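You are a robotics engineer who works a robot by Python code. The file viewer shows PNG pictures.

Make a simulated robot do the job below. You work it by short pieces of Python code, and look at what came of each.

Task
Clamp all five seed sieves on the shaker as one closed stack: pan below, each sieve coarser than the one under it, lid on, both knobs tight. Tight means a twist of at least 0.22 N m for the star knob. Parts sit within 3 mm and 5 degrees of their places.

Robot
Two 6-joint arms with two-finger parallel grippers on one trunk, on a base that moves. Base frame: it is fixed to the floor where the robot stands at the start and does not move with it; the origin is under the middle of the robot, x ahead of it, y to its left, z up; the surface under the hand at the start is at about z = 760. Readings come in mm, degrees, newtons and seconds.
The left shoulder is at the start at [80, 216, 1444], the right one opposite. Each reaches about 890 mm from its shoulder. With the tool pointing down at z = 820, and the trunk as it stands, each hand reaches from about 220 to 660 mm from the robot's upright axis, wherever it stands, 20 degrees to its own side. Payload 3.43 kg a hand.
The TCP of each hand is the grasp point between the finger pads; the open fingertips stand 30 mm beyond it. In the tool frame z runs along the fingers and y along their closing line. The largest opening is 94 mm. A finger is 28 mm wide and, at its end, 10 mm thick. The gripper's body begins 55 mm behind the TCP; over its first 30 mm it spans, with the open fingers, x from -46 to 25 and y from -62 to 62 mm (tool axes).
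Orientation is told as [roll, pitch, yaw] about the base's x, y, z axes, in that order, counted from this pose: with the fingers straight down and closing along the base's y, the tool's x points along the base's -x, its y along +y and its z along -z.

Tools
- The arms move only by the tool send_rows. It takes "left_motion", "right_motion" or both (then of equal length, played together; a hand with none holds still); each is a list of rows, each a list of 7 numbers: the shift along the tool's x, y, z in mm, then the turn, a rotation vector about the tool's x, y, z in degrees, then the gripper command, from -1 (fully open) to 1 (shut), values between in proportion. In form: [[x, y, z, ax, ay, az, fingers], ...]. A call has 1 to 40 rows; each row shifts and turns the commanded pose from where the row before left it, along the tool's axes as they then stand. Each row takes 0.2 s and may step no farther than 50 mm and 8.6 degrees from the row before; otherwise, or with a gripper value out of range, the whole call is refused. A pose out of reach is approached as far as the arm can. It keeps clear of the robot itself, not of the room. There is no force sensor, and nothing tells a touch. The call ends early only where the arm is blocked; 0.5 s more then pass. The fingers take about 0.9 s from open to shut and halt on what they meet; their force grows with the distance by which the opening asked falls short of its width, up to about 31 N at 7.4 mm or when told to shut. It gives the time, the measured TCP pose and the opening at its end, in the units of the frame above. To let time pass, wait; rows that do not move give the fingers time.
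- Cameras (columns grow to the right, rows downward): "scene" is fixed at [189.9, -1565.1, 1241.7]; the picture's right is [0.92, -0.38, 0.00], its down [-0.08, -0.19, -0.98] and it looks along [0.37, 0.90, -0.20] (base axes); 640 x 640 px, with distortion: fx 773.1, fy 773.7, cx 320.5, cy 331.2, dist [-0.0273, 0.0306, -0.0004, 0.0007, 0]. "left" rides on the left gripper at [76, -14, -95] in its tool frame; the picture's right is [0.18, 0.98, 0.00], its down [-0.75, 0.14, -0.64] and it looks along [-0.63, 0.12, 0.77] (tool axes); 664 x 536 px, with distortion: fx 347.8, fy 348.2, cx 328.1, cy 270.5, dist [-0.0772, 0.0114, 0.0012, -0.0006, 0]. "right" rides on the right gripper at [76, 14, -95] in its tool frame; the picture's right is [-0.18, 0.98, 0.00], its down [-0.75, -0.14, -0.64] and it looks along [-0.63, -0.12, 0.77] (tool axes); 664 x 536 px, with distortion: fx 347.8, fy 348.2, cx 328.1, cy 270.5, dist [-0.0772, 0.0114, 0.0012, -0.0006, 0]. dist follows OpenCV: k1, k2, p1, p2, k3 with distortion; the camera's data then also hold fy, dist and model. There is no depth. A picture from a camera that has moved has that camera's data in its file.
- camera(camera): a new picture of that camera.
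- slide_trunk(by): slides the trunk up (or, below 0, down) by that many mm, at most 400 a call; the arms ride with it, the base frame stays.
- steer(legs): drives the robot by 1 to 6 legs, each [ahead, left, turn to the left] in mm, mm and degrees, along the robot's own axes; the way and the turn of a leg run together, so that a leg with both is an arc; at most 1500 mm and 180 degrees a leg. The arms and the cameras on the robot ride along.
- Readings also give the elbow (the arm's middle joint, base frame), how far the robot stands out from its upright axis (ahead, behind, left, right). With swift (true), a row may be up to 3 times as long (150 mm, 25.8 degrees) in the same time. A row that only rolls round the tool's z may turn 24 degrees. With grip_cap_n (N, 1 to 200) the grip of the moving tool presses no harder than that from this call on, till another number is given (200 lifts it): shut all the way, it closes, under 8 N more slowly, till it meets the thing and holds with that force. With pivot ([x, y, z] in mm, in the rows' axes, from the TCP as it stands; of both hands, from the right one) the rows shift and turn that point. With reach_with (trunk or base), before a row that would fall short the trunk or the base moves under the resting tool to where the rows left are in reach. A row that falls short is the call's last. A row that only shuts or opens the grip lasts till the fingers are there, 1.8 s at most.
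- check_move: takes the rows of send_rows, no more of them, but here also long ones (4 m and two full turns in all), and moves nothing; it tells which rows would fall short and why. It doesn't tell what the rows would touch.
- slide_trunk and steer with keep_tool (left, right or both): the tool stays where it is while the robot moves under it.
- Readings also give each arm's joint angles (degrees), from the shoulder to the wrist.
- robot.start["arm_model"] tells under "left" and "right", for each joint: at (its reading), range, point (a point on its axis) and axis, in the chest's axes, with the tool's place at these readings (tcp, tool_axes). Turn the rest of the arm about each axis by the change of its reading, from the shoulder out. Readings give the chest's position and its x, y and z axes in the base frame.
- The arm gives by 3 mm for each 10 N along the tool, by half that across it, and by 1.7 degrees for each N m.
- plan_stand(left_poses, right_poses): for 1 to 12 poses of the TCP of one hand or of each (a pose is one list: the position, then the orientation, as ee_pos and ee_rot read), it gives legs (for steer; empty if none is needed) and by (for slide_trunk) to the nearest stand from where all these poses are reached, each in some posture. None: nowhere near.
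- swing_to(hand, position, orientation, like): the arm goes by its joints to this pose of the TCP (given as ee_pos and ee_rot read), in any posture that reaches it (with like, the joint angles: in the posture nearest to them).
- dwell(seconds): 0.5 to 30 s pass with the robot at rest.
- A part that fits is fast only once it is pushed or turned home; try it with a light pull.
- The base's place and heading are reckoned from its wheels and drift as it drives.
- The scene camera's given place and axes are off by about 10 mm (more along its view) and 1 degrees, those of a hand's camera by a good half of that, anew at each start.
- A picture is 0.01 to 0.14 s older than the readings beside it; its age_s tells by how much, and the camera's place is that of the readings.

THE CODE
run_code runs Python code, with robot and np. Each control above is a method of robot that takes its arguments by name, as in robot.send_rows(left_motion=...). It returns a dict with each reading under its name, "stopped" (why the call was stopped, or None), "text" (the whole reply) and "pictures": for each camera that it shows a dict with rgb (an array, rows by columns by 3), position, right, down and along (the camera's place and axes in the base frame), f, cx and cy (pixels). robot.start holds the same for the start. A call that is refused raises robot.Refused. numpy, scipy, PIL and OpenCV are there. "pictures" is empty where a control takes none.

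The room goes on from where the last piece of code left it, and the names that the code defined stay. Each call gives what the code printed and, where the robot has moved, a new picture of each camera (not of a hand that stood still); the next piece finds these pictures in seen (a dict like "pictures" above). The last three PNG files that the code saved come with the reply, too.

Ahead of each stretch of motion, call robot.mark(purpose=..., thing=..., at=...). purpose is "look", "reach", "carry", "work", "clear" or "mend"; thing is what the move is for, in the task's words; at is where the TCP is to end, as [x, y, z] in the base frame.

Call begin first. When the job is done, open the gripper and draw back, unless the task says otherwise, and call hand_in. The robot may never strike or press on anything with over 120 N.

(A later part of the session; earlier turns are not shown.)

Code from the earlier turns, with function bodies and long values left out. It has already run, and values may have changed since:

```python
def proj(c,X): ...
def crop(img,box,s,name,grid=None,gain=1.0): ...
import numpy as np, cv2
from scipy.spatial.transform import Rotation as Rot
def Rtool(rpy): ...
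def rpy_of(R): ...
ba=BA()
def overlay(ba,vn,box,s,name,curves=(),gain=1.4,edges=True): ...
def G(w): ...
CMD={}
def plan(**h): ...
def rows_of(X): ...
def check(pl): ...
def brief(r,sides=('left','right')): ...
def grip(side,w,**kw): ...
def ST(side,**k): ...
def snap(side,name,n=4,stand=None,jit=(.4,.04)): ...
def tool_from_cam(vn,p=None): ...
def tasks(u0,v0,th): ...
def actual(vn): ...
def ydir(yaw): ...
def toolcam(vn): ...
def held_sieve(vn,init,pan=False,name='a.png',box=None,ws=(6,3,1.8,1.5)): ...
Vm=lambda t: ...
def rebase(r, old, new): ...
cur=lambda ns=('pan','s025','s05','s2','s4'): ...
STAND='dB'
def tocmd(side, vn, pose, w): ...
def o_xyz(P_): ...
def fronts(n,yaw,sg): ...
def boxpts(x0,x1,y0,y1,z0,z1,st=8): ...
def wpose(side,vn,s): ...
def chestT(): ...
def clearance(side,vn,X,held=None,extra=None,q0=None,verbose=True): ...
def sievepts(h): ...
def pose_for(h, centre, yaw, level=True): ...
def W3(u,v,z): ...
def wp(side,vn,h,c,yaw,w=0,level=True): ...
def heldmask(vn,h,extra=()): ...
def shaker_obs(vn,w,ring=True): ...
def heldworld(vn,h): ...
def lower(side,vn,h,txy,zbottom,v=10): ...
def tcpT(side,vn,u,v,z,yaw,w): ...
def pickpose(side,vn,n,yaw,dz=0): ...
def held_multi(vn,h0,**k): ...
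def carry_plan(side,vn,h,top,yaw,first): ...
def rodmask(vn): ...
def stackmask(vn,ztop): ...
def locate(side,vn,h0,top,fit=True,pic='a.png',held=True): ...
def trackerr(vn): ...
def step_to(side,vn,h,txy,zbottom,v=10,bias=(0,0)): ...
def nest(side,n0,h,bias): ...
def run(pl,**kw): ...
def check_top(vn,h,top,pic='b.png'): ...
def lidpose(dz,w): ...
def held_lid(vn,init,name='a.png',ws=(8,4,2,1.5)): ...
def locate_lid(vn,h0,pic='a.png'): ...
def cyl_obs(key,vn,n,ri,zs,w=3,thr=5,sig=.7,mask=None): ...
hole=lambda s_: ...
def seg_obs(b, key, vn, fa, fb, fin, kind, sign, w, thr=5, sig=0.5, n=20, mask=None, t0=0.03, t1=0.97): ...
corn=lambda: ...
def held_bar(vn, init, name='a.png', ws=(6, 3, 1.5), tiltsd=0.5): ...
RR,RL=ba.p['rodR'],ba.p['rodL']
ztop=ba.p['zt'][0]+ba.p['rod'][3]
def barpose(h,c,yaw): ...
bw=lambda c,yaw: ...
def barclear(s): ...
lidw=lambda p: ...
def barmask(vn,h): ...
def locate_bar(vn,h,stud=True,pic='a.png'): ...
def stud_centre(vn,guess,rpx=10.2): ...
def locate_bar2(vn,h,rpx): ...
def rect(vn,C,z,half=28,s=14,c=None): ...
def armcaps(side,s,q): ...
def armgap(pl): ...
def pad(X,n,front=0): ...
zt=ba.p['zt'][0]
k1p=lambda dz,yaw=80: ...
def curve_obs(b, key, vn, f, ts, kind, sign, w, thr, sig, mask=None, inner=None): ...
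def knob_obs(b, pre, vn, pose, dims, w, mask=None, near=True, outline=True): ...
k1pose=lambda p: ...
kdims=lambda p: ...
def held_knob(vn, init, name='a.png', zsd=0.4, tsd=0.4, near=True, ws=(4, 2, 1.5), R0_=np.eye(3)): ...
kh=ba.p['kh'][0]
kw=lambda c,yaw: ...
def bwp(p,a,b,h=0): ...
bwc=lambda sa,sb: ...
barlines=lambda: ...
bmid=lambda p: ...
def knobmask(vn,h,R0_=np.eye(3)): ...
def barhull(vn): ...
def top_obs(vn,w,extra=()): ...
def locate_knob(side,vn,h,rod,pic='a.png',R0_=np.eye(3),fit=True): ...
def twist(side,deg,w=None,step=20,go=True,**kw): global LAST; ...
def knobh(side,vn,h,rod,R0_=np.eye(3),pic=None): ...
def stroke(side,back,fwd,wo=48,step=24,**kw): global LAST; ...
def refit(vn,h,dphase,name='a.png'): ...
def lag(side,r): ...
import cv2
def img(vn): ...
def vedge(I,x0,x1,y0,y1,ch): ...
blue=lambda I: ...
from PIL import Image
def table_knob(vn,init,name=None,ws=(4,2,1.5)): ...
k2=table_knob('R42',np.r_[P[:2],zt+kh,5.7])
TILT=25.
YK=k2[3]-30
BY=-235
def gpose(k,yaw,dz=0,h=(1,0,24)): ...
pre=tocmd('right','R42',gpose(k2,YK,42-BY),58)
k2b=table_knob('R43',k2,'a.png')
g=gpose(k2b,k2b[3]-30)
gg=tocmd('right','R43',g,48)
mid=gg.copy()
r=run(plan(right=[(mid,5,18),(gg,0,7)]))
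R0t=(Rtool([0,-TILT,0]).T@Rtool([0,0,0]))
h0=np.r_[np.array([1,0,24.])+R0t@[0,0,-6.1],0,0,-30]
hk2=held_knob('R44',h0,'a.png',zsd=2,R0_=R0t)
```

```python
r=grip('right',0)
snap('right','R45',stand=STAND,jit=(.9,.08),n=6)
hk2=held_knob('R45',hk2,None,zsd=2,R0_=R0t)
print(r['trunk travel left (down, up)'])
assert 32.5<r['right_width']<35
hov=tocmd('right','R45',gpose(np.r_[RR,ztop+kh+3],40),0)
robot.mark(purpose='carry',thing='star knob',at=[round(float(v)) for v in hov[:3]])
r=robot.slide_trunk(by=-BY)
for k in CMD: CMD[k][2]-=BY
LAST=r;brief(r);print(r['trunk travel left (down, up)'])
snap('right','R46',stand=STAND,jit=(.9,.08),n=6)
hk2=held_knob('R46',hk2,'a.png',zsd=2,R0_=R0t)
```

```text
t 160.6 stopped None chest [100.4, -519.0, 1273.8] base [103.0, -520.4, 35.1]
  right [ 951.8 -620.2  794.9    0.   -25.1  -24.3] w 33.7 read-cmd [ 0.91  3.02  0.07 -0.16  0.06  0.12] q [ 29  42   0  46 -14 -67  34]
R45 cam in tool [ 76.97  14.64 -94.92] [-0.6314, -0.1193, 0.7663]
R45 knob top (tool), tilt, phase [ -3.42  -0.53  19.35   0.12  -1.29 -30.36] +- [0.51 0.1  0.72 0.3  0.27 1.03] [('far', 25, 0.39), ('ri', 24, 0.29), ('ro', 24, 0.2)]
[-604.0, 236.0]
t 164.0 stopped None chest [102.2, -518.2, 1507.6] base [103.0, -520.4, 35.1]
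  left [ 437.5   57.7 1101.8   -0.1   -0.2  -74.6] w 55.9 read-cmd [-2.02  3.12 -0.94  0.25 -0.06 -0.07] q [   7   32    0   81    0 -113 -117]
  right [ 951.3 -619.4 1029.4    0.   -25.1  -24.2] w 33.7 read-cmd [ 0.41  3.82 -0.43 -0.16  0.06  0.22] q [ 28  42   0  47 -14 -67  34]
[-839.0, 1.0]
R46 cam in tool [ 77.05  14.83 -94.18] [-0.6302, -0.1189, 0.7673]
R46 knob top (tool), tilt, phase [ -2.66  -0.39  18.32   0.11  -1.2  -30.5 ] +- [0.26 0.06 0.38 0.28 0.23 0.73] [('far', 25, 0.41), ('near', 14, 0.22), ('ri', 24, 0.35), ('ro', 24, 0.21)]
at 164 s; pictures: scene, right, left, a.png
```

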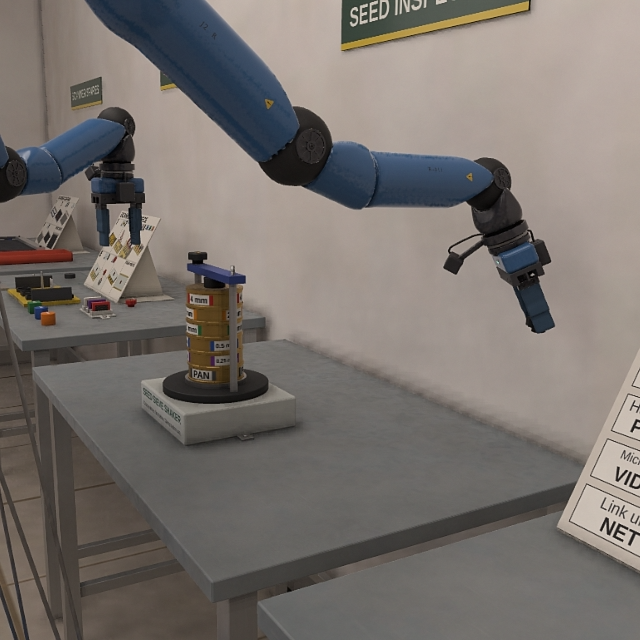

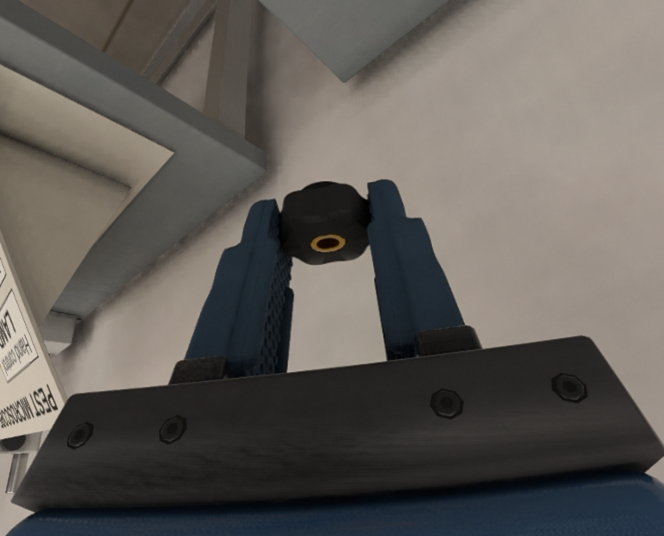

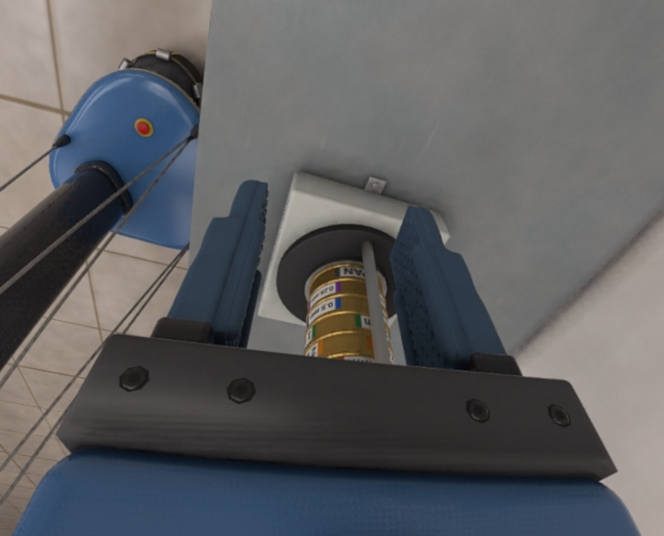

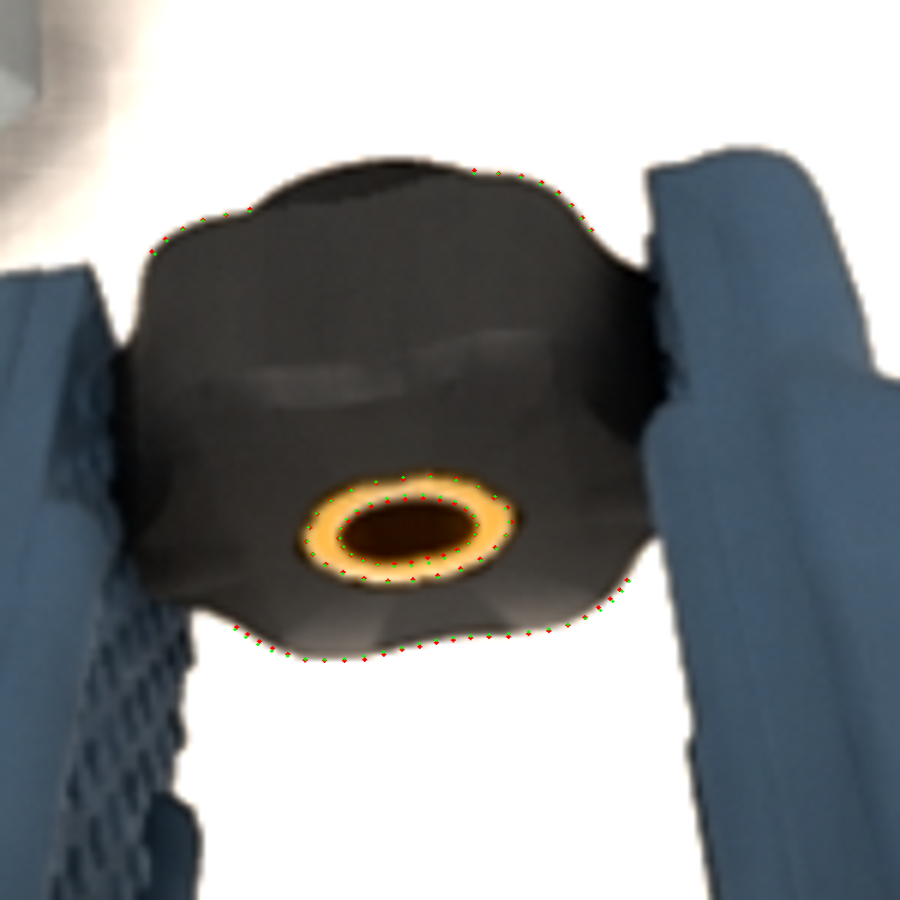

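```python
hk2=held_knob('R46',np.r_[hk2[:3],0,0,hk2[5]],None,zsd=2,tsd=.1,R0_=R0t)
def kpose(h,rod,above,yaw):
    R=Rtool([0,-TILT,yaw]);return np.r_[np.r_[rod,ztop+above+kh]-R@h[:3],0,-TILT,yaw]
YS=15
hov=tocmd('right','R46',kpose(hk2,RR,7,YS),0);print(hov)
wp=hov.copy();wp[2]+=24
pl=plan(right=[(wp,16,42),(hov,0,9)]);check(pl)
end=tocmd('right','R46',kpose(hk2,RR,-12,YS),0);check(plan(right=[(wp,16,42),(end,0,9)]))
robot.mark(purpose='carry',thing='star knob',at=[round(float(v)) for v in end[:3]])
r=run(pl)
hk2_=hk2.copy()
snap('right','R47',stand=STAND,jit=(.9,.08),n=8)
held_knob('R47',hk2,None,zsd=2,tsd=.1,R0_=R0t)
knobh('right','R47',hk2,RR,R0_=R0t)
overlay(ba,'R47',(120,0,560,340),2.8,'a.png',gain=1.7)
c=snap('scene','S54');crop(c['rgb'],(185,210,285,310),9,'b.png',gain=1.6)
```

```text
R46 knob top (tool), tilt, phase [ -2.    -0.28  17.29   0.01  -0.1  -30.28] +- [0.22 0.06 0.32 0.1  0.09 0.75] [('far', 25, 0.61), ('near', 14, 0.11), ('ri', 24, 0.21), ('ro', 24, 0.25)]
[ 575.32 -261.44 1105.97    0.15  -25.09   15.3     0.  ]
rows {'right': 17} every row is in reach
rows {'right': 19} every row is in reach
t 167.9 stopped None chest [100.2, -518.9, 1507.0] base [103.0, -520.4, 35.1]
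  right [ 574.5 -259.2 1109.2    0.1  -24.6   15.2] w 33.7 read-cmd [-0.82  2.24  3.23 -0.05  0.49 -0.1 ] q [ -26   15    0  106  -18 -102   39]
R47 cam in tool [ 75.43  13.94 -93.57] [-0.6318, -0.1189, 0.7659]
R47 knob top (tool), tilt, phase [ -1.98  -0.24  17.25   0.02  -0.18 -29.86] +- [0.23 0.06 0.33 0.1  0.09 0.82] [('far', 24, 0.67), ('near', 14, 0.08), ('ri', 24, 0.29), ('ro', 24, 0.24)]
[('bw-1', 42, 0.01), ('be-1', 10, 0.09), ('bw1', 45, 0.1), ('platt', 4, 0.2)] jit [-1.9   0.64 -0.08  0.03 -0.01 -0.  ] [0.21 0.22 0.25]
knob bottom - stud top [-1.72 -1.81 10.91] above bar 27.68 tilt [0.3  0.01] track [-1.59  2.84  2.56 -0.07  0.38 -0.12]
at 168 s; pictures: scene, right, a.png, b.png
```

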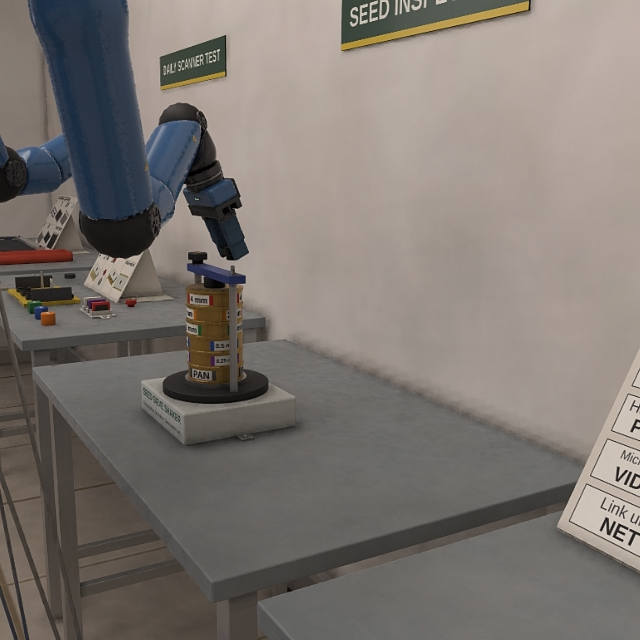

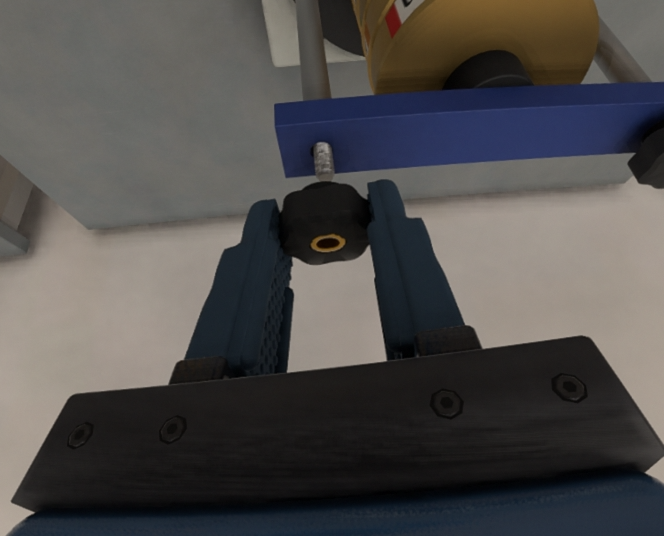

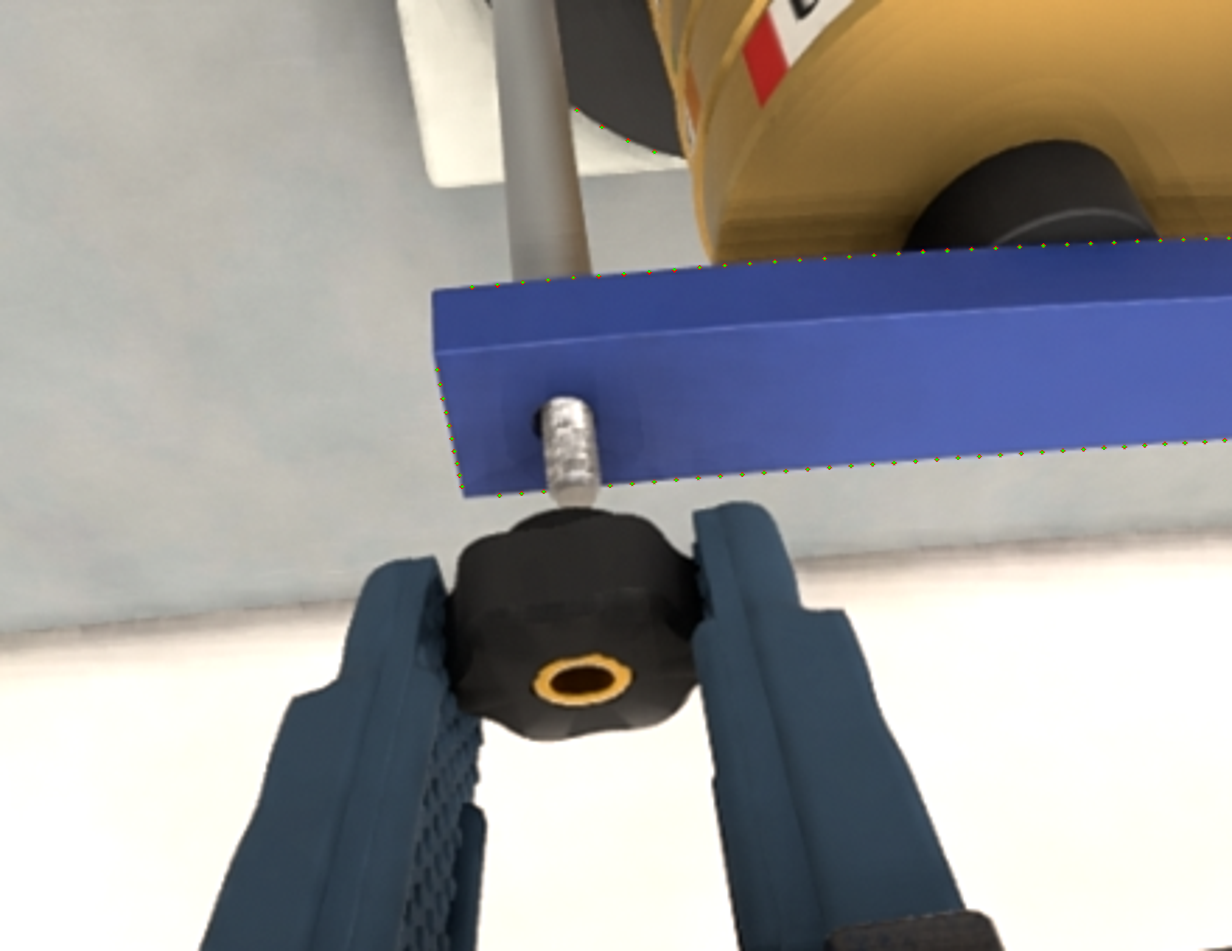

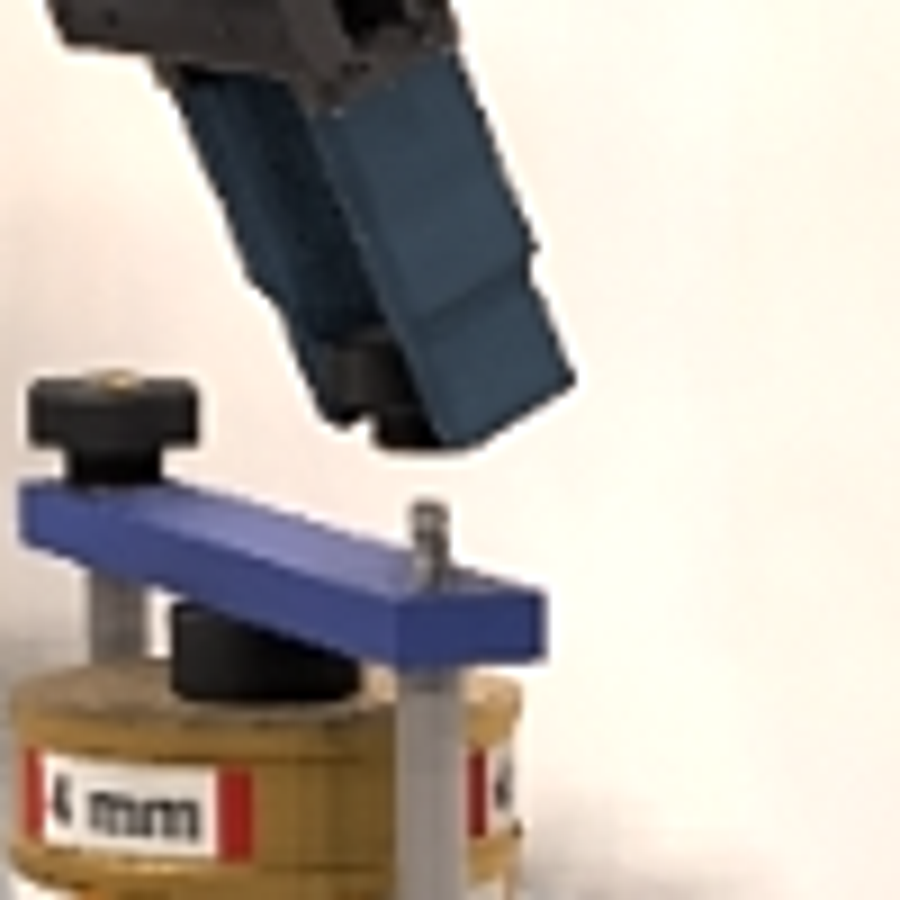

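```python
def circ(c,r,n=(0,0,1)):
    n=np.array(n,float);a=np.cross(n,[0,1,0]);a/=np.linalg.norm(a);b=np.cross(n,a);t=np.linspace(0,2*np.pi,60)
    return np.array(c)+r*(np.outer(np.cos(t),a)+np.outer(np.sin(t),b))
def drawk(vn,h,rod,R0_,name,box=(285,125,365,215),s=11,rh=10.3):
    c=ba.cam(vn);I=np.clip(c['rgb']*1.8,0,255).astype(np.uint8)[box[1]:box[3],box[0]:box[2]]
    I=cv2.resize(I,None,fx=s,fy=s,interpolation=cv2.INTER_CUBIC)
    Rt,pt=tool_from_cam(vn);n=Rt@R0_@[0,0,-1];b=pt+Rt@h[:3]-n*kh
    for X,col in((circ(np.r_[rod,ba.p['barw'][2]],4),(255,0,0)),(circ(np.r_[rod,ztop-1.1],4),(255,0,0)),(circ(np.r_[rod,ztop],2.9),(255,0,0)),(circ(b,rh,n),(0,255,0)),(circ(b,4.3,n),(0,255,0))):
        for u in (proj(c,X)-box[:2]+.5)*s-.5: cv2.circle(I,(int(round(u[0])),int(round(u[1]))),1,col,-1)
    Image.fromarray(I).save(name)
drawk('R47',hk2,RR,R0t,'a.png')
# hub of both knobs in the scene picture
cS=ba.cam('S54');I=img('S54').astype(float).mean(-1)
Rt,pt=tool_from_cam('R47');b=pt+Rt@hk2[:3]-Rt@R0t@[0,0,-1]*kh
for nm,X in(('hub2',circ(b+[0,0,2],10.3)),('stud',circ(np.r_[RR,ztop-4],4)),('hub1',circ(np.r_[RL,ba.p['barw'][2]+4],10.3))):
    u=proj(cS,X);print(nm,u[:,0].min(),u[:,0].max(),u[:,1].mean())
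np.set_printoptions(linewidth=200)
print(np.arange(222,240));print(I[256:261,222:240].round());print(I[265:271,222:240].round())
print(np.arange(189,207));print(I[259:264,189:207].round())
```

```text
hub2 225.46966405603308 237.3716198071626 257.68671660125466
stud 229.85221056450843 234.4545729410707 267.1903422076191
hub1 191.82199059414103 202.62052544195234 261.5210951143212
[222 223 224 225 226 227 228 229 230 231 232 233 234 235 236 237 238 239]
[[ 18.   2.  19.  73.  48.  12.  14.  13.   8.   6.  18.  40.  38.  40.  45.  46.  45.  42.]
 [ 90.  68. 136. 171.  79.  11.  10.  10.   6.   4.   3.  42.  39.  40.  44.  44.  40.  33.]
 [158. 159. 158. 159.  71.   7.   9.   9.   7.   3.   0.  16.  46.  38.  38.  37.  30.  67.]
 [151. 152. 151. 154. 104.  43.  17.  15.  14.   7.   7.   6.  28.  31.  35.  65.  89. 153.]
 [149. 150. 150. 154. 156. 136. 113. 110. 102.  96.  96.  97. 100. 110. 119. 147. 167. 163.]]
[[148. 150. 150. 151. 152. 152. 152. 155. 146. 119. 116. 127. 143. 159. 157. 157. 158. 158.]
 [148. 150. 150. 150. 151. 152. 152. 154. 120.  60.  56.  60. 101. 162. 158. 157. 158. 158.]
 [152. 152. 151. 151. 151. 152. 152. 155. 116.  77.  83.  66.  77. 166. 159. 157. 158. 157.]
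 [140. 145. 155. 154. 154. 153. 153. 158. 126.  75.  77.  65.  99. 159. 157. 157. 157. 157.]
 [ 84.  95. 123. 126. 136. 150. 159. 162. 123.  51.  52.  44.  82. 167. 157. 156. 158. 157.]
 [ 90.  88.  87.  88.  92. 104. 123. 132. 129.  71.  61.  41.  60. 168. 158. 156. 155. 157.]]
[189 190 191 192 193 194 195 196 197 198 199 200 201 202 203 204 205 206]
[[ 53.  55.  45.  22.  20.  24.  24.  25.  23.  21.  19.  19.  16.  11.  44.  54.  59.  63.]
 [127. 130. 120.  43.  11.  15.  15.  14.  13.  11.  11.  11.   7.  13. 118. 141. 145. 148.]
 [129. 131. 141.  51.   6.   8.   7.   5.   4.   4.   4.   4.   1.  13. 132. 147. 144. 144.]
 [134. 137. 145.  54.   6.   5.   5.   5.   4.   3.   2.   2.   0.  13. 132. 152. 148. 146.]
 [ 85.  66.  70.  31.  10.   9.  11.  11.   6.   7.   6.   9.  10.  12.  46.  79. 126. 136.]]
at 168 s; pictures: a.png
```

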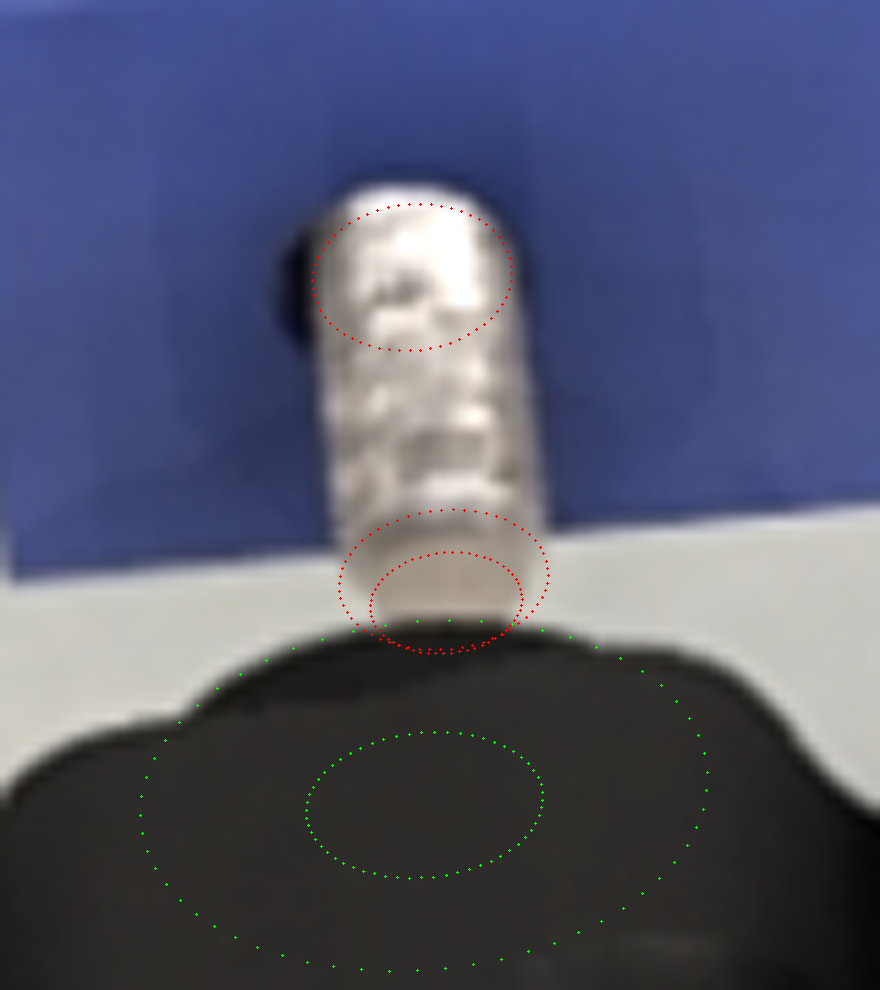

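```python
hk2[:3]=[-2.5,-0.33,18.05]
knobh('right','R47',hk2,RR,R0_=R0t)
r=run(plan(right=[(ST('right',dx=0.9,dy=1.6,dz=-9.0),0,5)]))
snap('right','R48',stand=STAND,jit=(.9,.08),n=8)
knobh('right','R48',hk2,RR,R0_=R0t)
drawk('R48',hk2,RR,R0t,'a.png')
c=snap('scene','S55');crop(c['rgb'],(185,210,285,310),9,'b.png',gain=1.6)
def hubcheck(vn,sn):
    cS=ba.cam(sn);I=img(sn).astype(float).mean(-1)
    Rt,pt=tool_from_cam(vn);b=pt+Rt@hk2[:3]-Rt@R0t@[0,0,-1]*kh
    u=proj(cS,circ(b+[0,0,2],10.3));y=int(round(u[:,1].mean()));print('hub2 left edge predicted',u[:,0].min(),y)
    print(np.arange(222,232));print(I[y-1:y+2,222:232].round())
hubcheck('R48','S55')
```

```text
[('bw-1', 42, 0.01), ('be-1', 10, 0.09), ('bw1', 45, 0.1), ('platt', 4, 0.2)] jit [-1.88  0.64 -0.1   0.04 -0.01 -0.01] [0.21 0.22 0.25]
knob bottom - stud top [-0.95 -1.67 10.42] above bar 27.18 tilt [0.3  0.01] track [-1.58  2.84  2.54 -0.07  0.38 -0.13]
t 169.0 stopped None chest [100.4, -519.0, 1507.0] base [103.0, -520.4, 35.1]
  right [ 575.1 -257.1 1099.6    0.1  -24.6   15.2] w 33.7 read-cmd [-1.12  2.74  2.63 -0.05  0.49 -0.1 ] q [ -26   14    0  104  -18 -101   40]
R48 cam in tool [ 75.29  15.22 -95.04] [-0.631, -0.1184, 0.7667]
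[('bw-1', 31, 0.1), ('be-1', 10, 0.1), ('bw1', 44, 0.11), ('platt', 4, 0.42)] jit [-1.2  -1.16 -1.36  0.01 -0.02 -0.07] [0.21 0.21 0.27]
knob bottom - stud top [-0.52 -0.39  0.85] above bar 17.61 tilt [0.35 0.03] track [-2.03  2.54  1.98 -0.09  0.44 -0.15]
hub2 left edge predicted 225.95863977011714 263
[222 223 224 225 226 227 228 229 230 231]
[[ 38.  18.  81. 148.  81.  14.  14.  14.  10.   6.]
 [165. 152. 165. 164.  74.  10.  12.  12.   8.   7.]
 [153. 152. 153. 156.  84.  18.  10.   9.   8.   7.]]
at 169 s; pictures: scene, right, a.png, b.png
```

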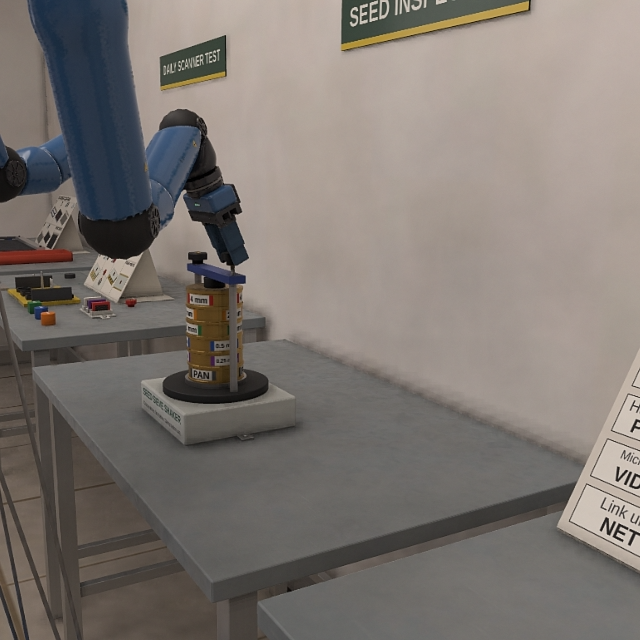

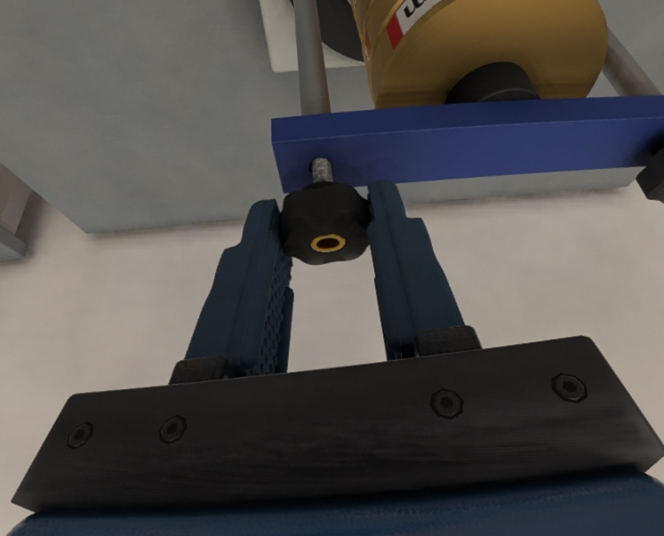

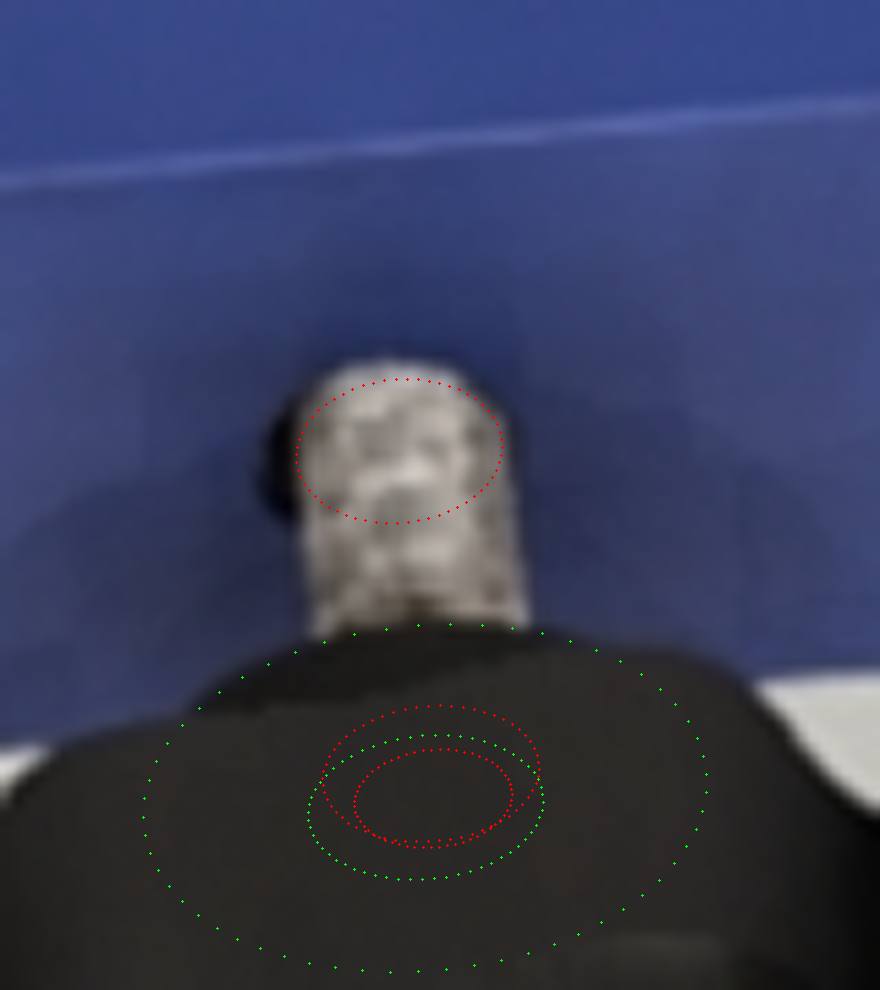

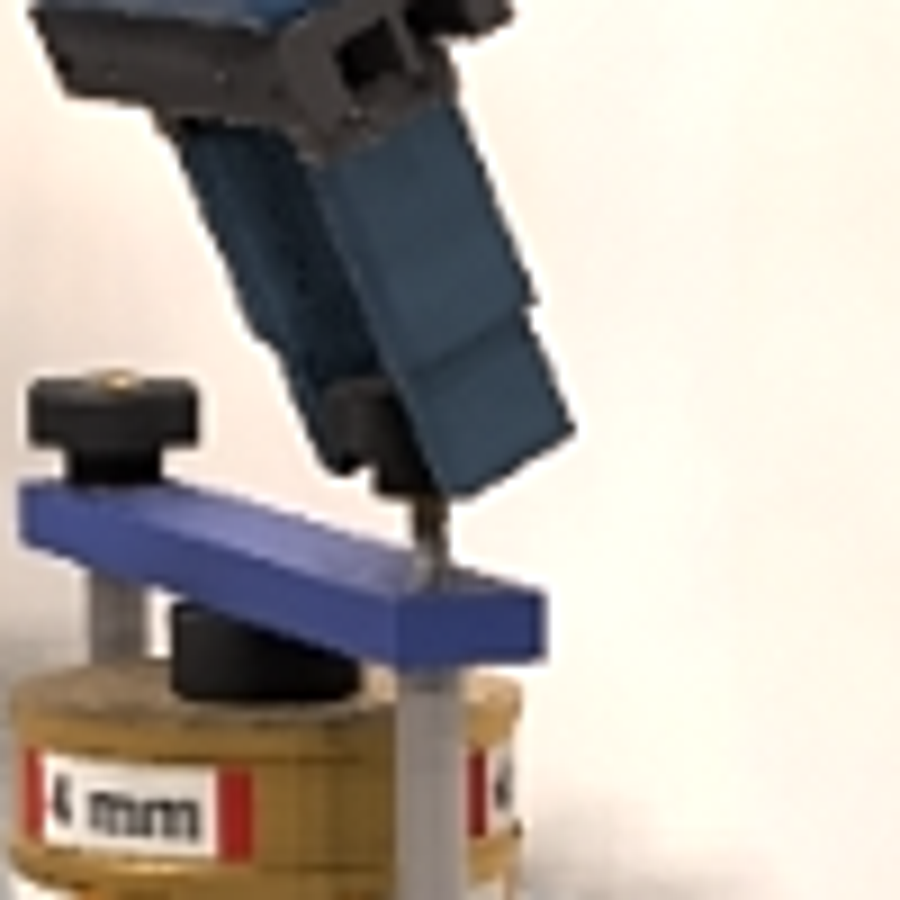

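```python
r=run(plan(right=[(ST('right',dx=0.5,dy=0.4,dz=-5.0),0,3)]))
snap('right','R49',stand=STAND,jit=(.9,.08),n=6)
knobh('right','R49',hk2,RR,R0_=R0t)
if trackerr('R49')[2]<3.8:
    r=run(plan(right=[(ST('right',dz=-7.5),0,3)]))
    snap('right','R50',stand=STAND,jit=(.9,.08),n=6)
    held_knob('R50',hk2,None,zsd=2,tsd=1,R0_=R0t)
    knobh('right','R50',hk2,RR,R0_=R0t)
c=snap('scene','S56');crop(c['rgb'],(185,210,285,310),9,'b.png',gain=1.6)
```

```text
t 169.7 stopped None chest [100.3, -519.0, 1507.0] base [103.0, -520.4, 35.1]
  right [ 576.1 -256.9 1095.8    0.1  -24.6   15.2] w 33.7 read-cmd [-0.62  2.54  3.83 -0.05  0.49 -0.1 ] q [ -26   14    0  104  -18 -100   40]
R49 cam in tool [ 75.76  15.29 -93.72] [-0.6312, -0.1175, 0.7667]
[('bw-1', 30, 0.09), ('be-1', 9, 0.09), ('bw1', 43, 0.11), ('platt', 4, 0.45)] jit [-1.4  -0.66 -0.93  0.04 -0.03 -0.09] [0.21 0.21 0.26]
knob bottom - stud top [ 0.4   0.55 -3.89] above bar 12.88 tilt [ 0.34 -0.01] track [-1.62  3.05  2.25 -0.04  0.42 -0.14]
t 170.5 stopped None chest [101.0, -518.8, 1507.2] base [102.9, -520.4, 35.1]
  right [ 577.  -257.2 1087.5    0.1  -24.6   15.2] w 33.7 read-cmd [ 0.28  2.24  3.03 -0.05  0.49 -0.1 ] q [-26  14   0 103 -18 -99  40]
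R50 cam in tool [ 75.9   15.13 -94.77] [-0.6326, -0.1172, 0.7656]
R50 knob top (tool), tilt, phase [ -3.54  -0.56  19.6    0.08  -1.9  -30.01] +- [0.56 0.11 0.8  0.4  0.34 1.02] [('far', 25, 0.31), ('ri', 24, 0.31), ('ro', 24, 0.2)]
[('bw-1', 29, 0.02), ('be-1', 3, 0.09), ('bw1', 42, 0.11), ('platt', 4, 0.46)] jit [-1.98 -0.59 -0.93  0.09 -0.03 -0.11] [0.22 0.22 0.27]
knob bottom - stud top [  0.37   0.1  -11.06] above bar 5.71 tilt [ 0.24 -0.04] track [-1.71  2.58  2.55 -0.04  0.31 -0.12]
at 171 s; pictures: scene, right, b.png
```

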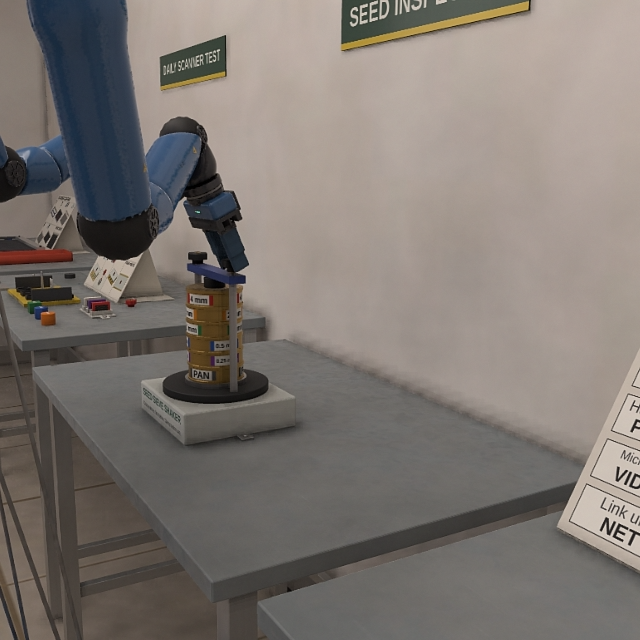

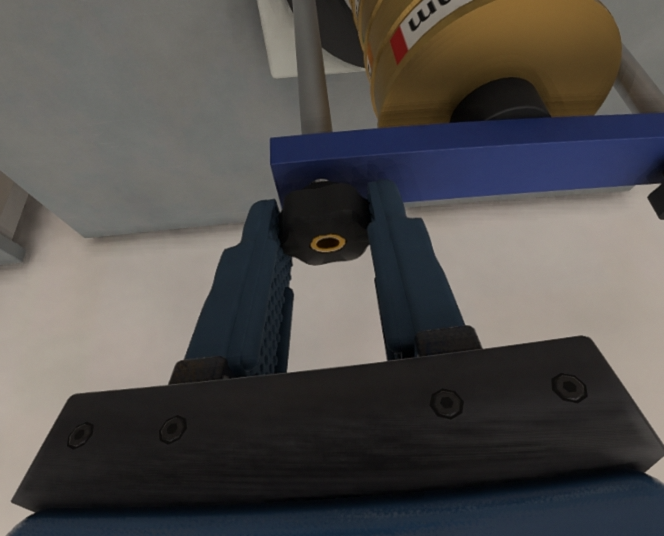

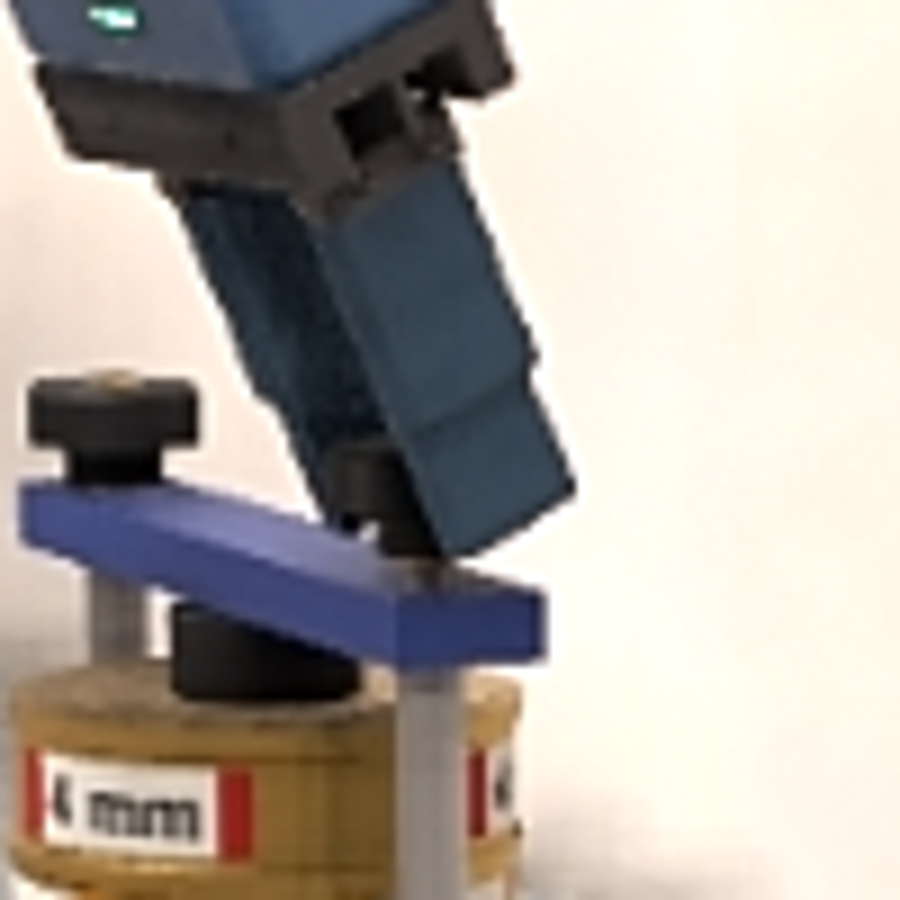

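```python
y0=actual('R50')[5]
vert=tocmd('right','R50',np.r_[RR,1083.5,0,0,y0],56);print(vert,CMD['right'])
c0=CMD['right'].copy();CMD['right'][6]=56
pl=plan(right=[(vert,0,10)]);CMD['right'][:]=c0
rows=[[0]*6+[G(56)]]+rows_of(pl['right'])+[[0,0,0,0,0,-22.5,G(50)] for i in range(8)]
print(np.round(rows,2))
test=rows+[[0]*6+[1.]]+[[0,0,0,0,0,300/13,1.] for i in range(13)]
print(robot.check_move(right_motion=test)['text'])
```

```text
[ 585.83 -257.24 1080.69    0.09   -0.31   15.29   56.  ] [ 576.72 -259.44 1084.47    0.15  -25.09   15.3     0.  ]
[[  0.     0.     0.     0.     0.     0.    -0.19]
 [ -1.32  -0.06   1.42   0.01   4.77   0.01  -0.19]
 [ -2.3   -0.09   2.09   0.02   7.62   0.02  -0.19]
 [ -2.56  -0.09   1.77   0.02   7.62   0.02  -0.19]
 [ -1.73  -0.06   0.88   0.01   4.77   0.01  -0.19]
 [  0.     0.     0.     0.     0.   -22.5   -0.06]
 [  0.     0.     0.     0.     0.   -22.5   -0.06]
 [  0.     0.     0.     0.     0.   -22.5   -0.06]
 [  0.     0.     0.     0.     0.   -22.5   -0.06]
 [  0.     0.     0.     0.     0.   -22.5   -0.06]
 [  0.     0.     0.     0.     0.   -22.5   -0.06]
 [  0.     0.     0.     0.     0.   -22.5   -0.06]
 [  0.     0.     0.     0.     0.   -22.5   -0.06]]
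every row is in reach
at 171 s; pictures: scene
```

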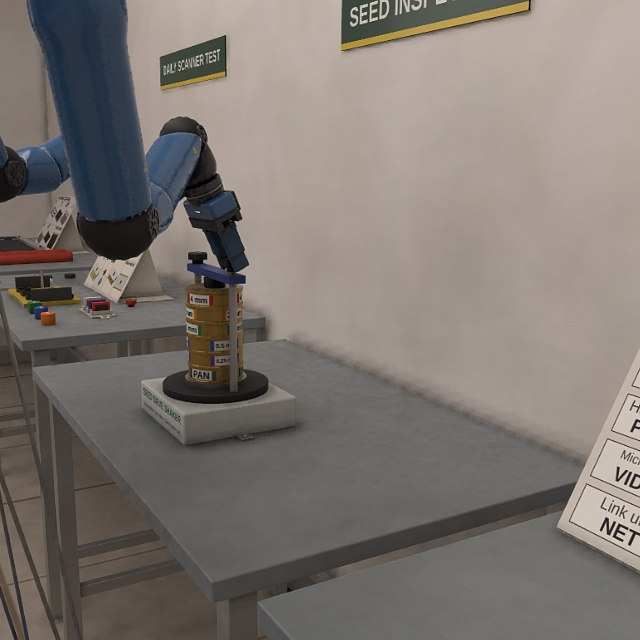

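```python
for q in rows: q[6]=G(56)
robot.mark(purpose='work',thing='star knob',at=[round(float(v)) for v in vert[:3]])
r=robot.send_rows(right_motion=rows)
Rn=Rtool(vert[3:6])@Rot.from_rotvec([0,0,np.radians(-180)]).as_matrix();e=rpy_of(Rn);e[2]+=360*np.round((vert[5]+180-e[2])/360)
CMD['right']=np.r_[vert[:3],e,56];LAST=r;brief(r,sides=('right',));print(r["right joints allow a turn about the tool's z of"],r['right_joint angles'])
snap('right','R51',stand=STAND,jit=(.9,.08),n=6)
hk3=held_knob('R51',np.r_[0,0,11.5,0,0,-30.],'a.png',zsd=1.5,ws=(7,4,2,1.5))
knobh('right','R51',hk3,RR)
c=snap('scene','S57');crop(c['rgb'],(185,210,285,310),9,'b.png',gain=1.6)
```

```text
t 174.2 stopped None chest [100.0, -518.5, 1506.2] base [103.0, -520.4, 35.1]
  right [ 585.7 -254.4 1082.9    0.1    0.1 -164.7] w 56.1 read-cmd [-0.13  2.84  2.21  0.19 -0.21  0.01] q [ -18   25    0   88    0 -113 -142]
[310.0, -30.0] [-18.2, 25.2, 0.0, 88.4, -0.1, -113.4, -142.2]
R51 cam in tool [ 76.39  14.49 -94.74] [-0.63, -0.1203, 0.7672]
R51 knob top (tool), tilt, phase [  1.64  -2.8   10.64   0.04  -0.   -38.03] +- [0.39 0.41 0.86 0.4  0.4  0.89] [('far', 4, 0.28), ('near', 15, 0.9)]
[('bw-1', 41, 0.19), ('be-1', 2, 0.07), ('bw1', 22, 0.1), ('lidw', 6, 0.2), ('platt', 15, 0.31)] jit [ 1.4   0.28 -0.91 -0.08 -0.01  0.04] [0.18 0.21 0.18]
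knob bottom - stud top [  4.4    3.55 -11.37] above bar 5.39 tilt [-0.14  0.04] track [   1.74    3.05    1.32    0.17   -0.19 -360.03]
at 174 s; pictures: scene, right, a.png, b.png
```

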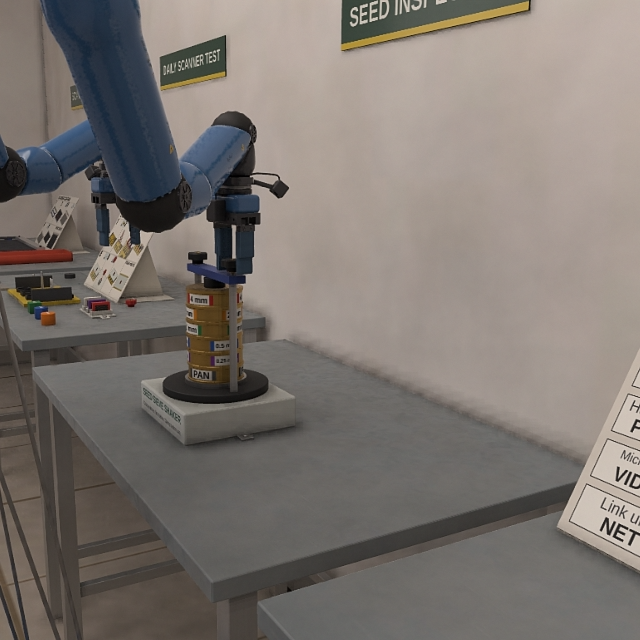

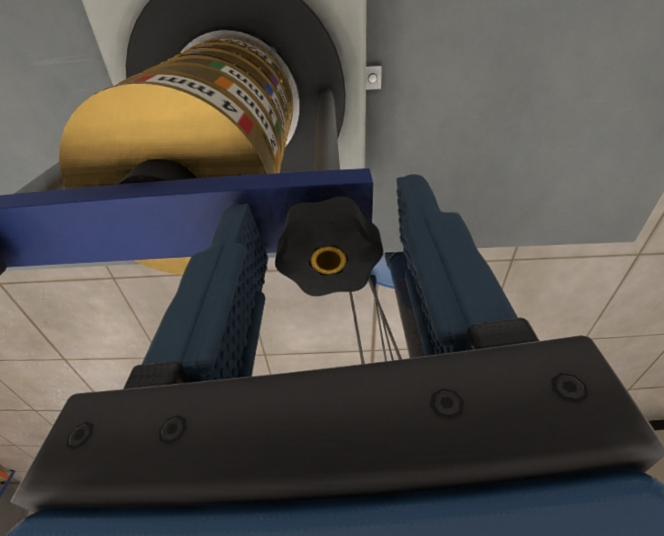

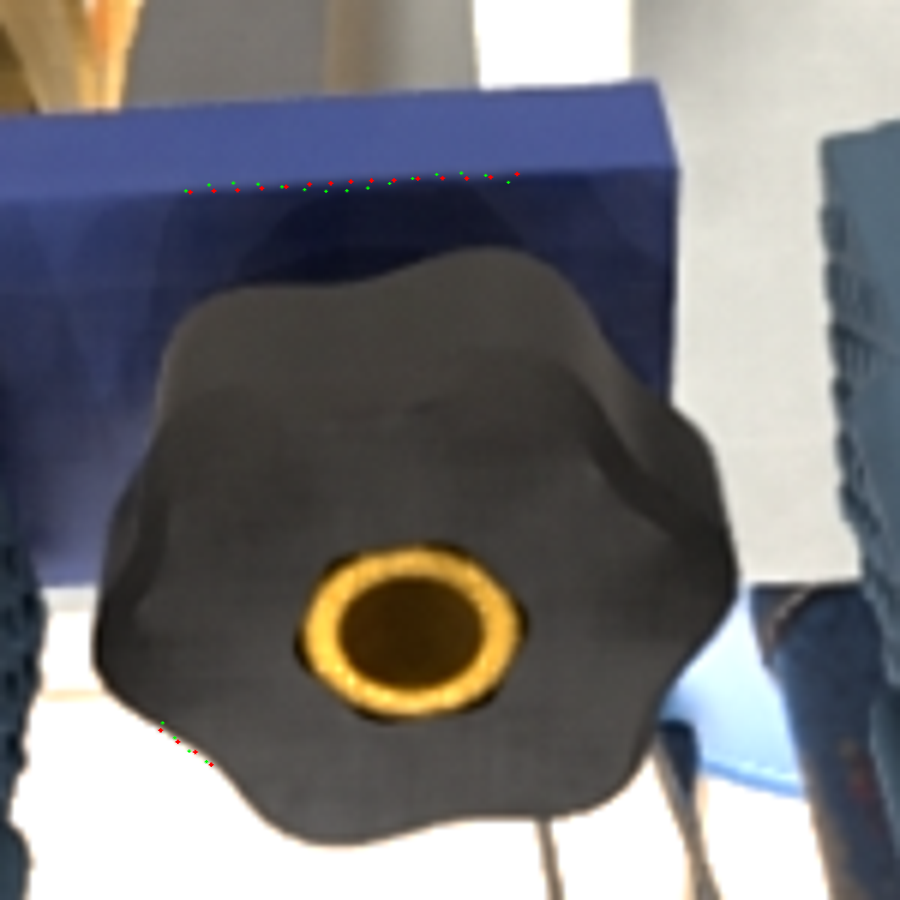

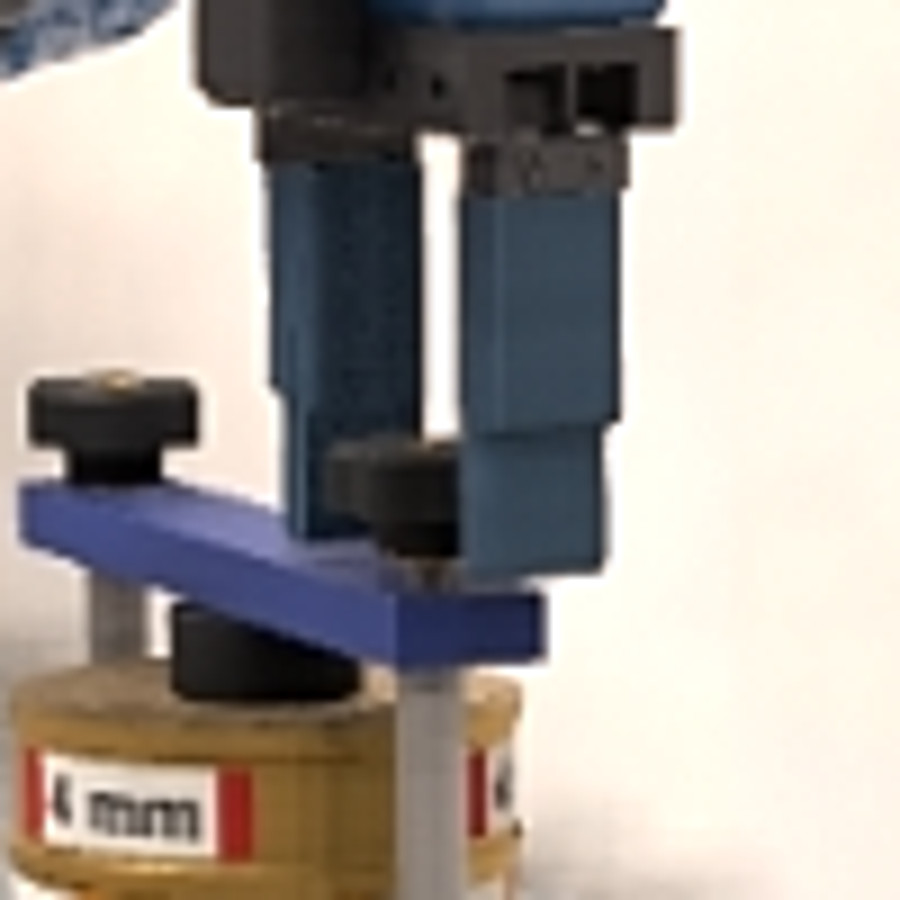

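```python
Rt,pt=tool_from_cam('R51');hh=Rt.T@(np.r_[RR,ba.p['barw'][2]+5.8+kh]-pt);print(hh,actual('R51'))
hk3=held_knob('R51',np.r_[hh,0,0,-30.],'a.png',zsd=1.5)
knobh('right','R51',hk3,RR)
```

```text
[-3.47 -0.47 10.22] [ 593.2  -262.68 1082.26    0.07    0.12 -165.2 ]
R51 knob top (tool), tilt, phase [ -4.3   -0.56  10.03  -0.     0.16 -30.33] +- [0.36 0.08 0.45 0.3  0.31 0.67] [('far', 27, 0.09), ('ri', 24, 0.35), ('ro', 24, 0.2)]
[('bw-1', 41, 0.19), ('be-1', 2, 0.06), ('bw1', 22, 0.1), ('lidw', 6, 0.2), ('platt', 15, 0.3)] jit [ 1.4   0.27 -0.91 -0.07 -0.01  0.03] [0.18 0.21 0.18]
knob bottom - stud top [ -0.77  -0.14 -10.77] above bar 5.99 tilt [-0.14  0.04] track [   1.74    3.05    1.32    0.16   -0.18 -360.03]
at 174 s; pictures: a.png
```

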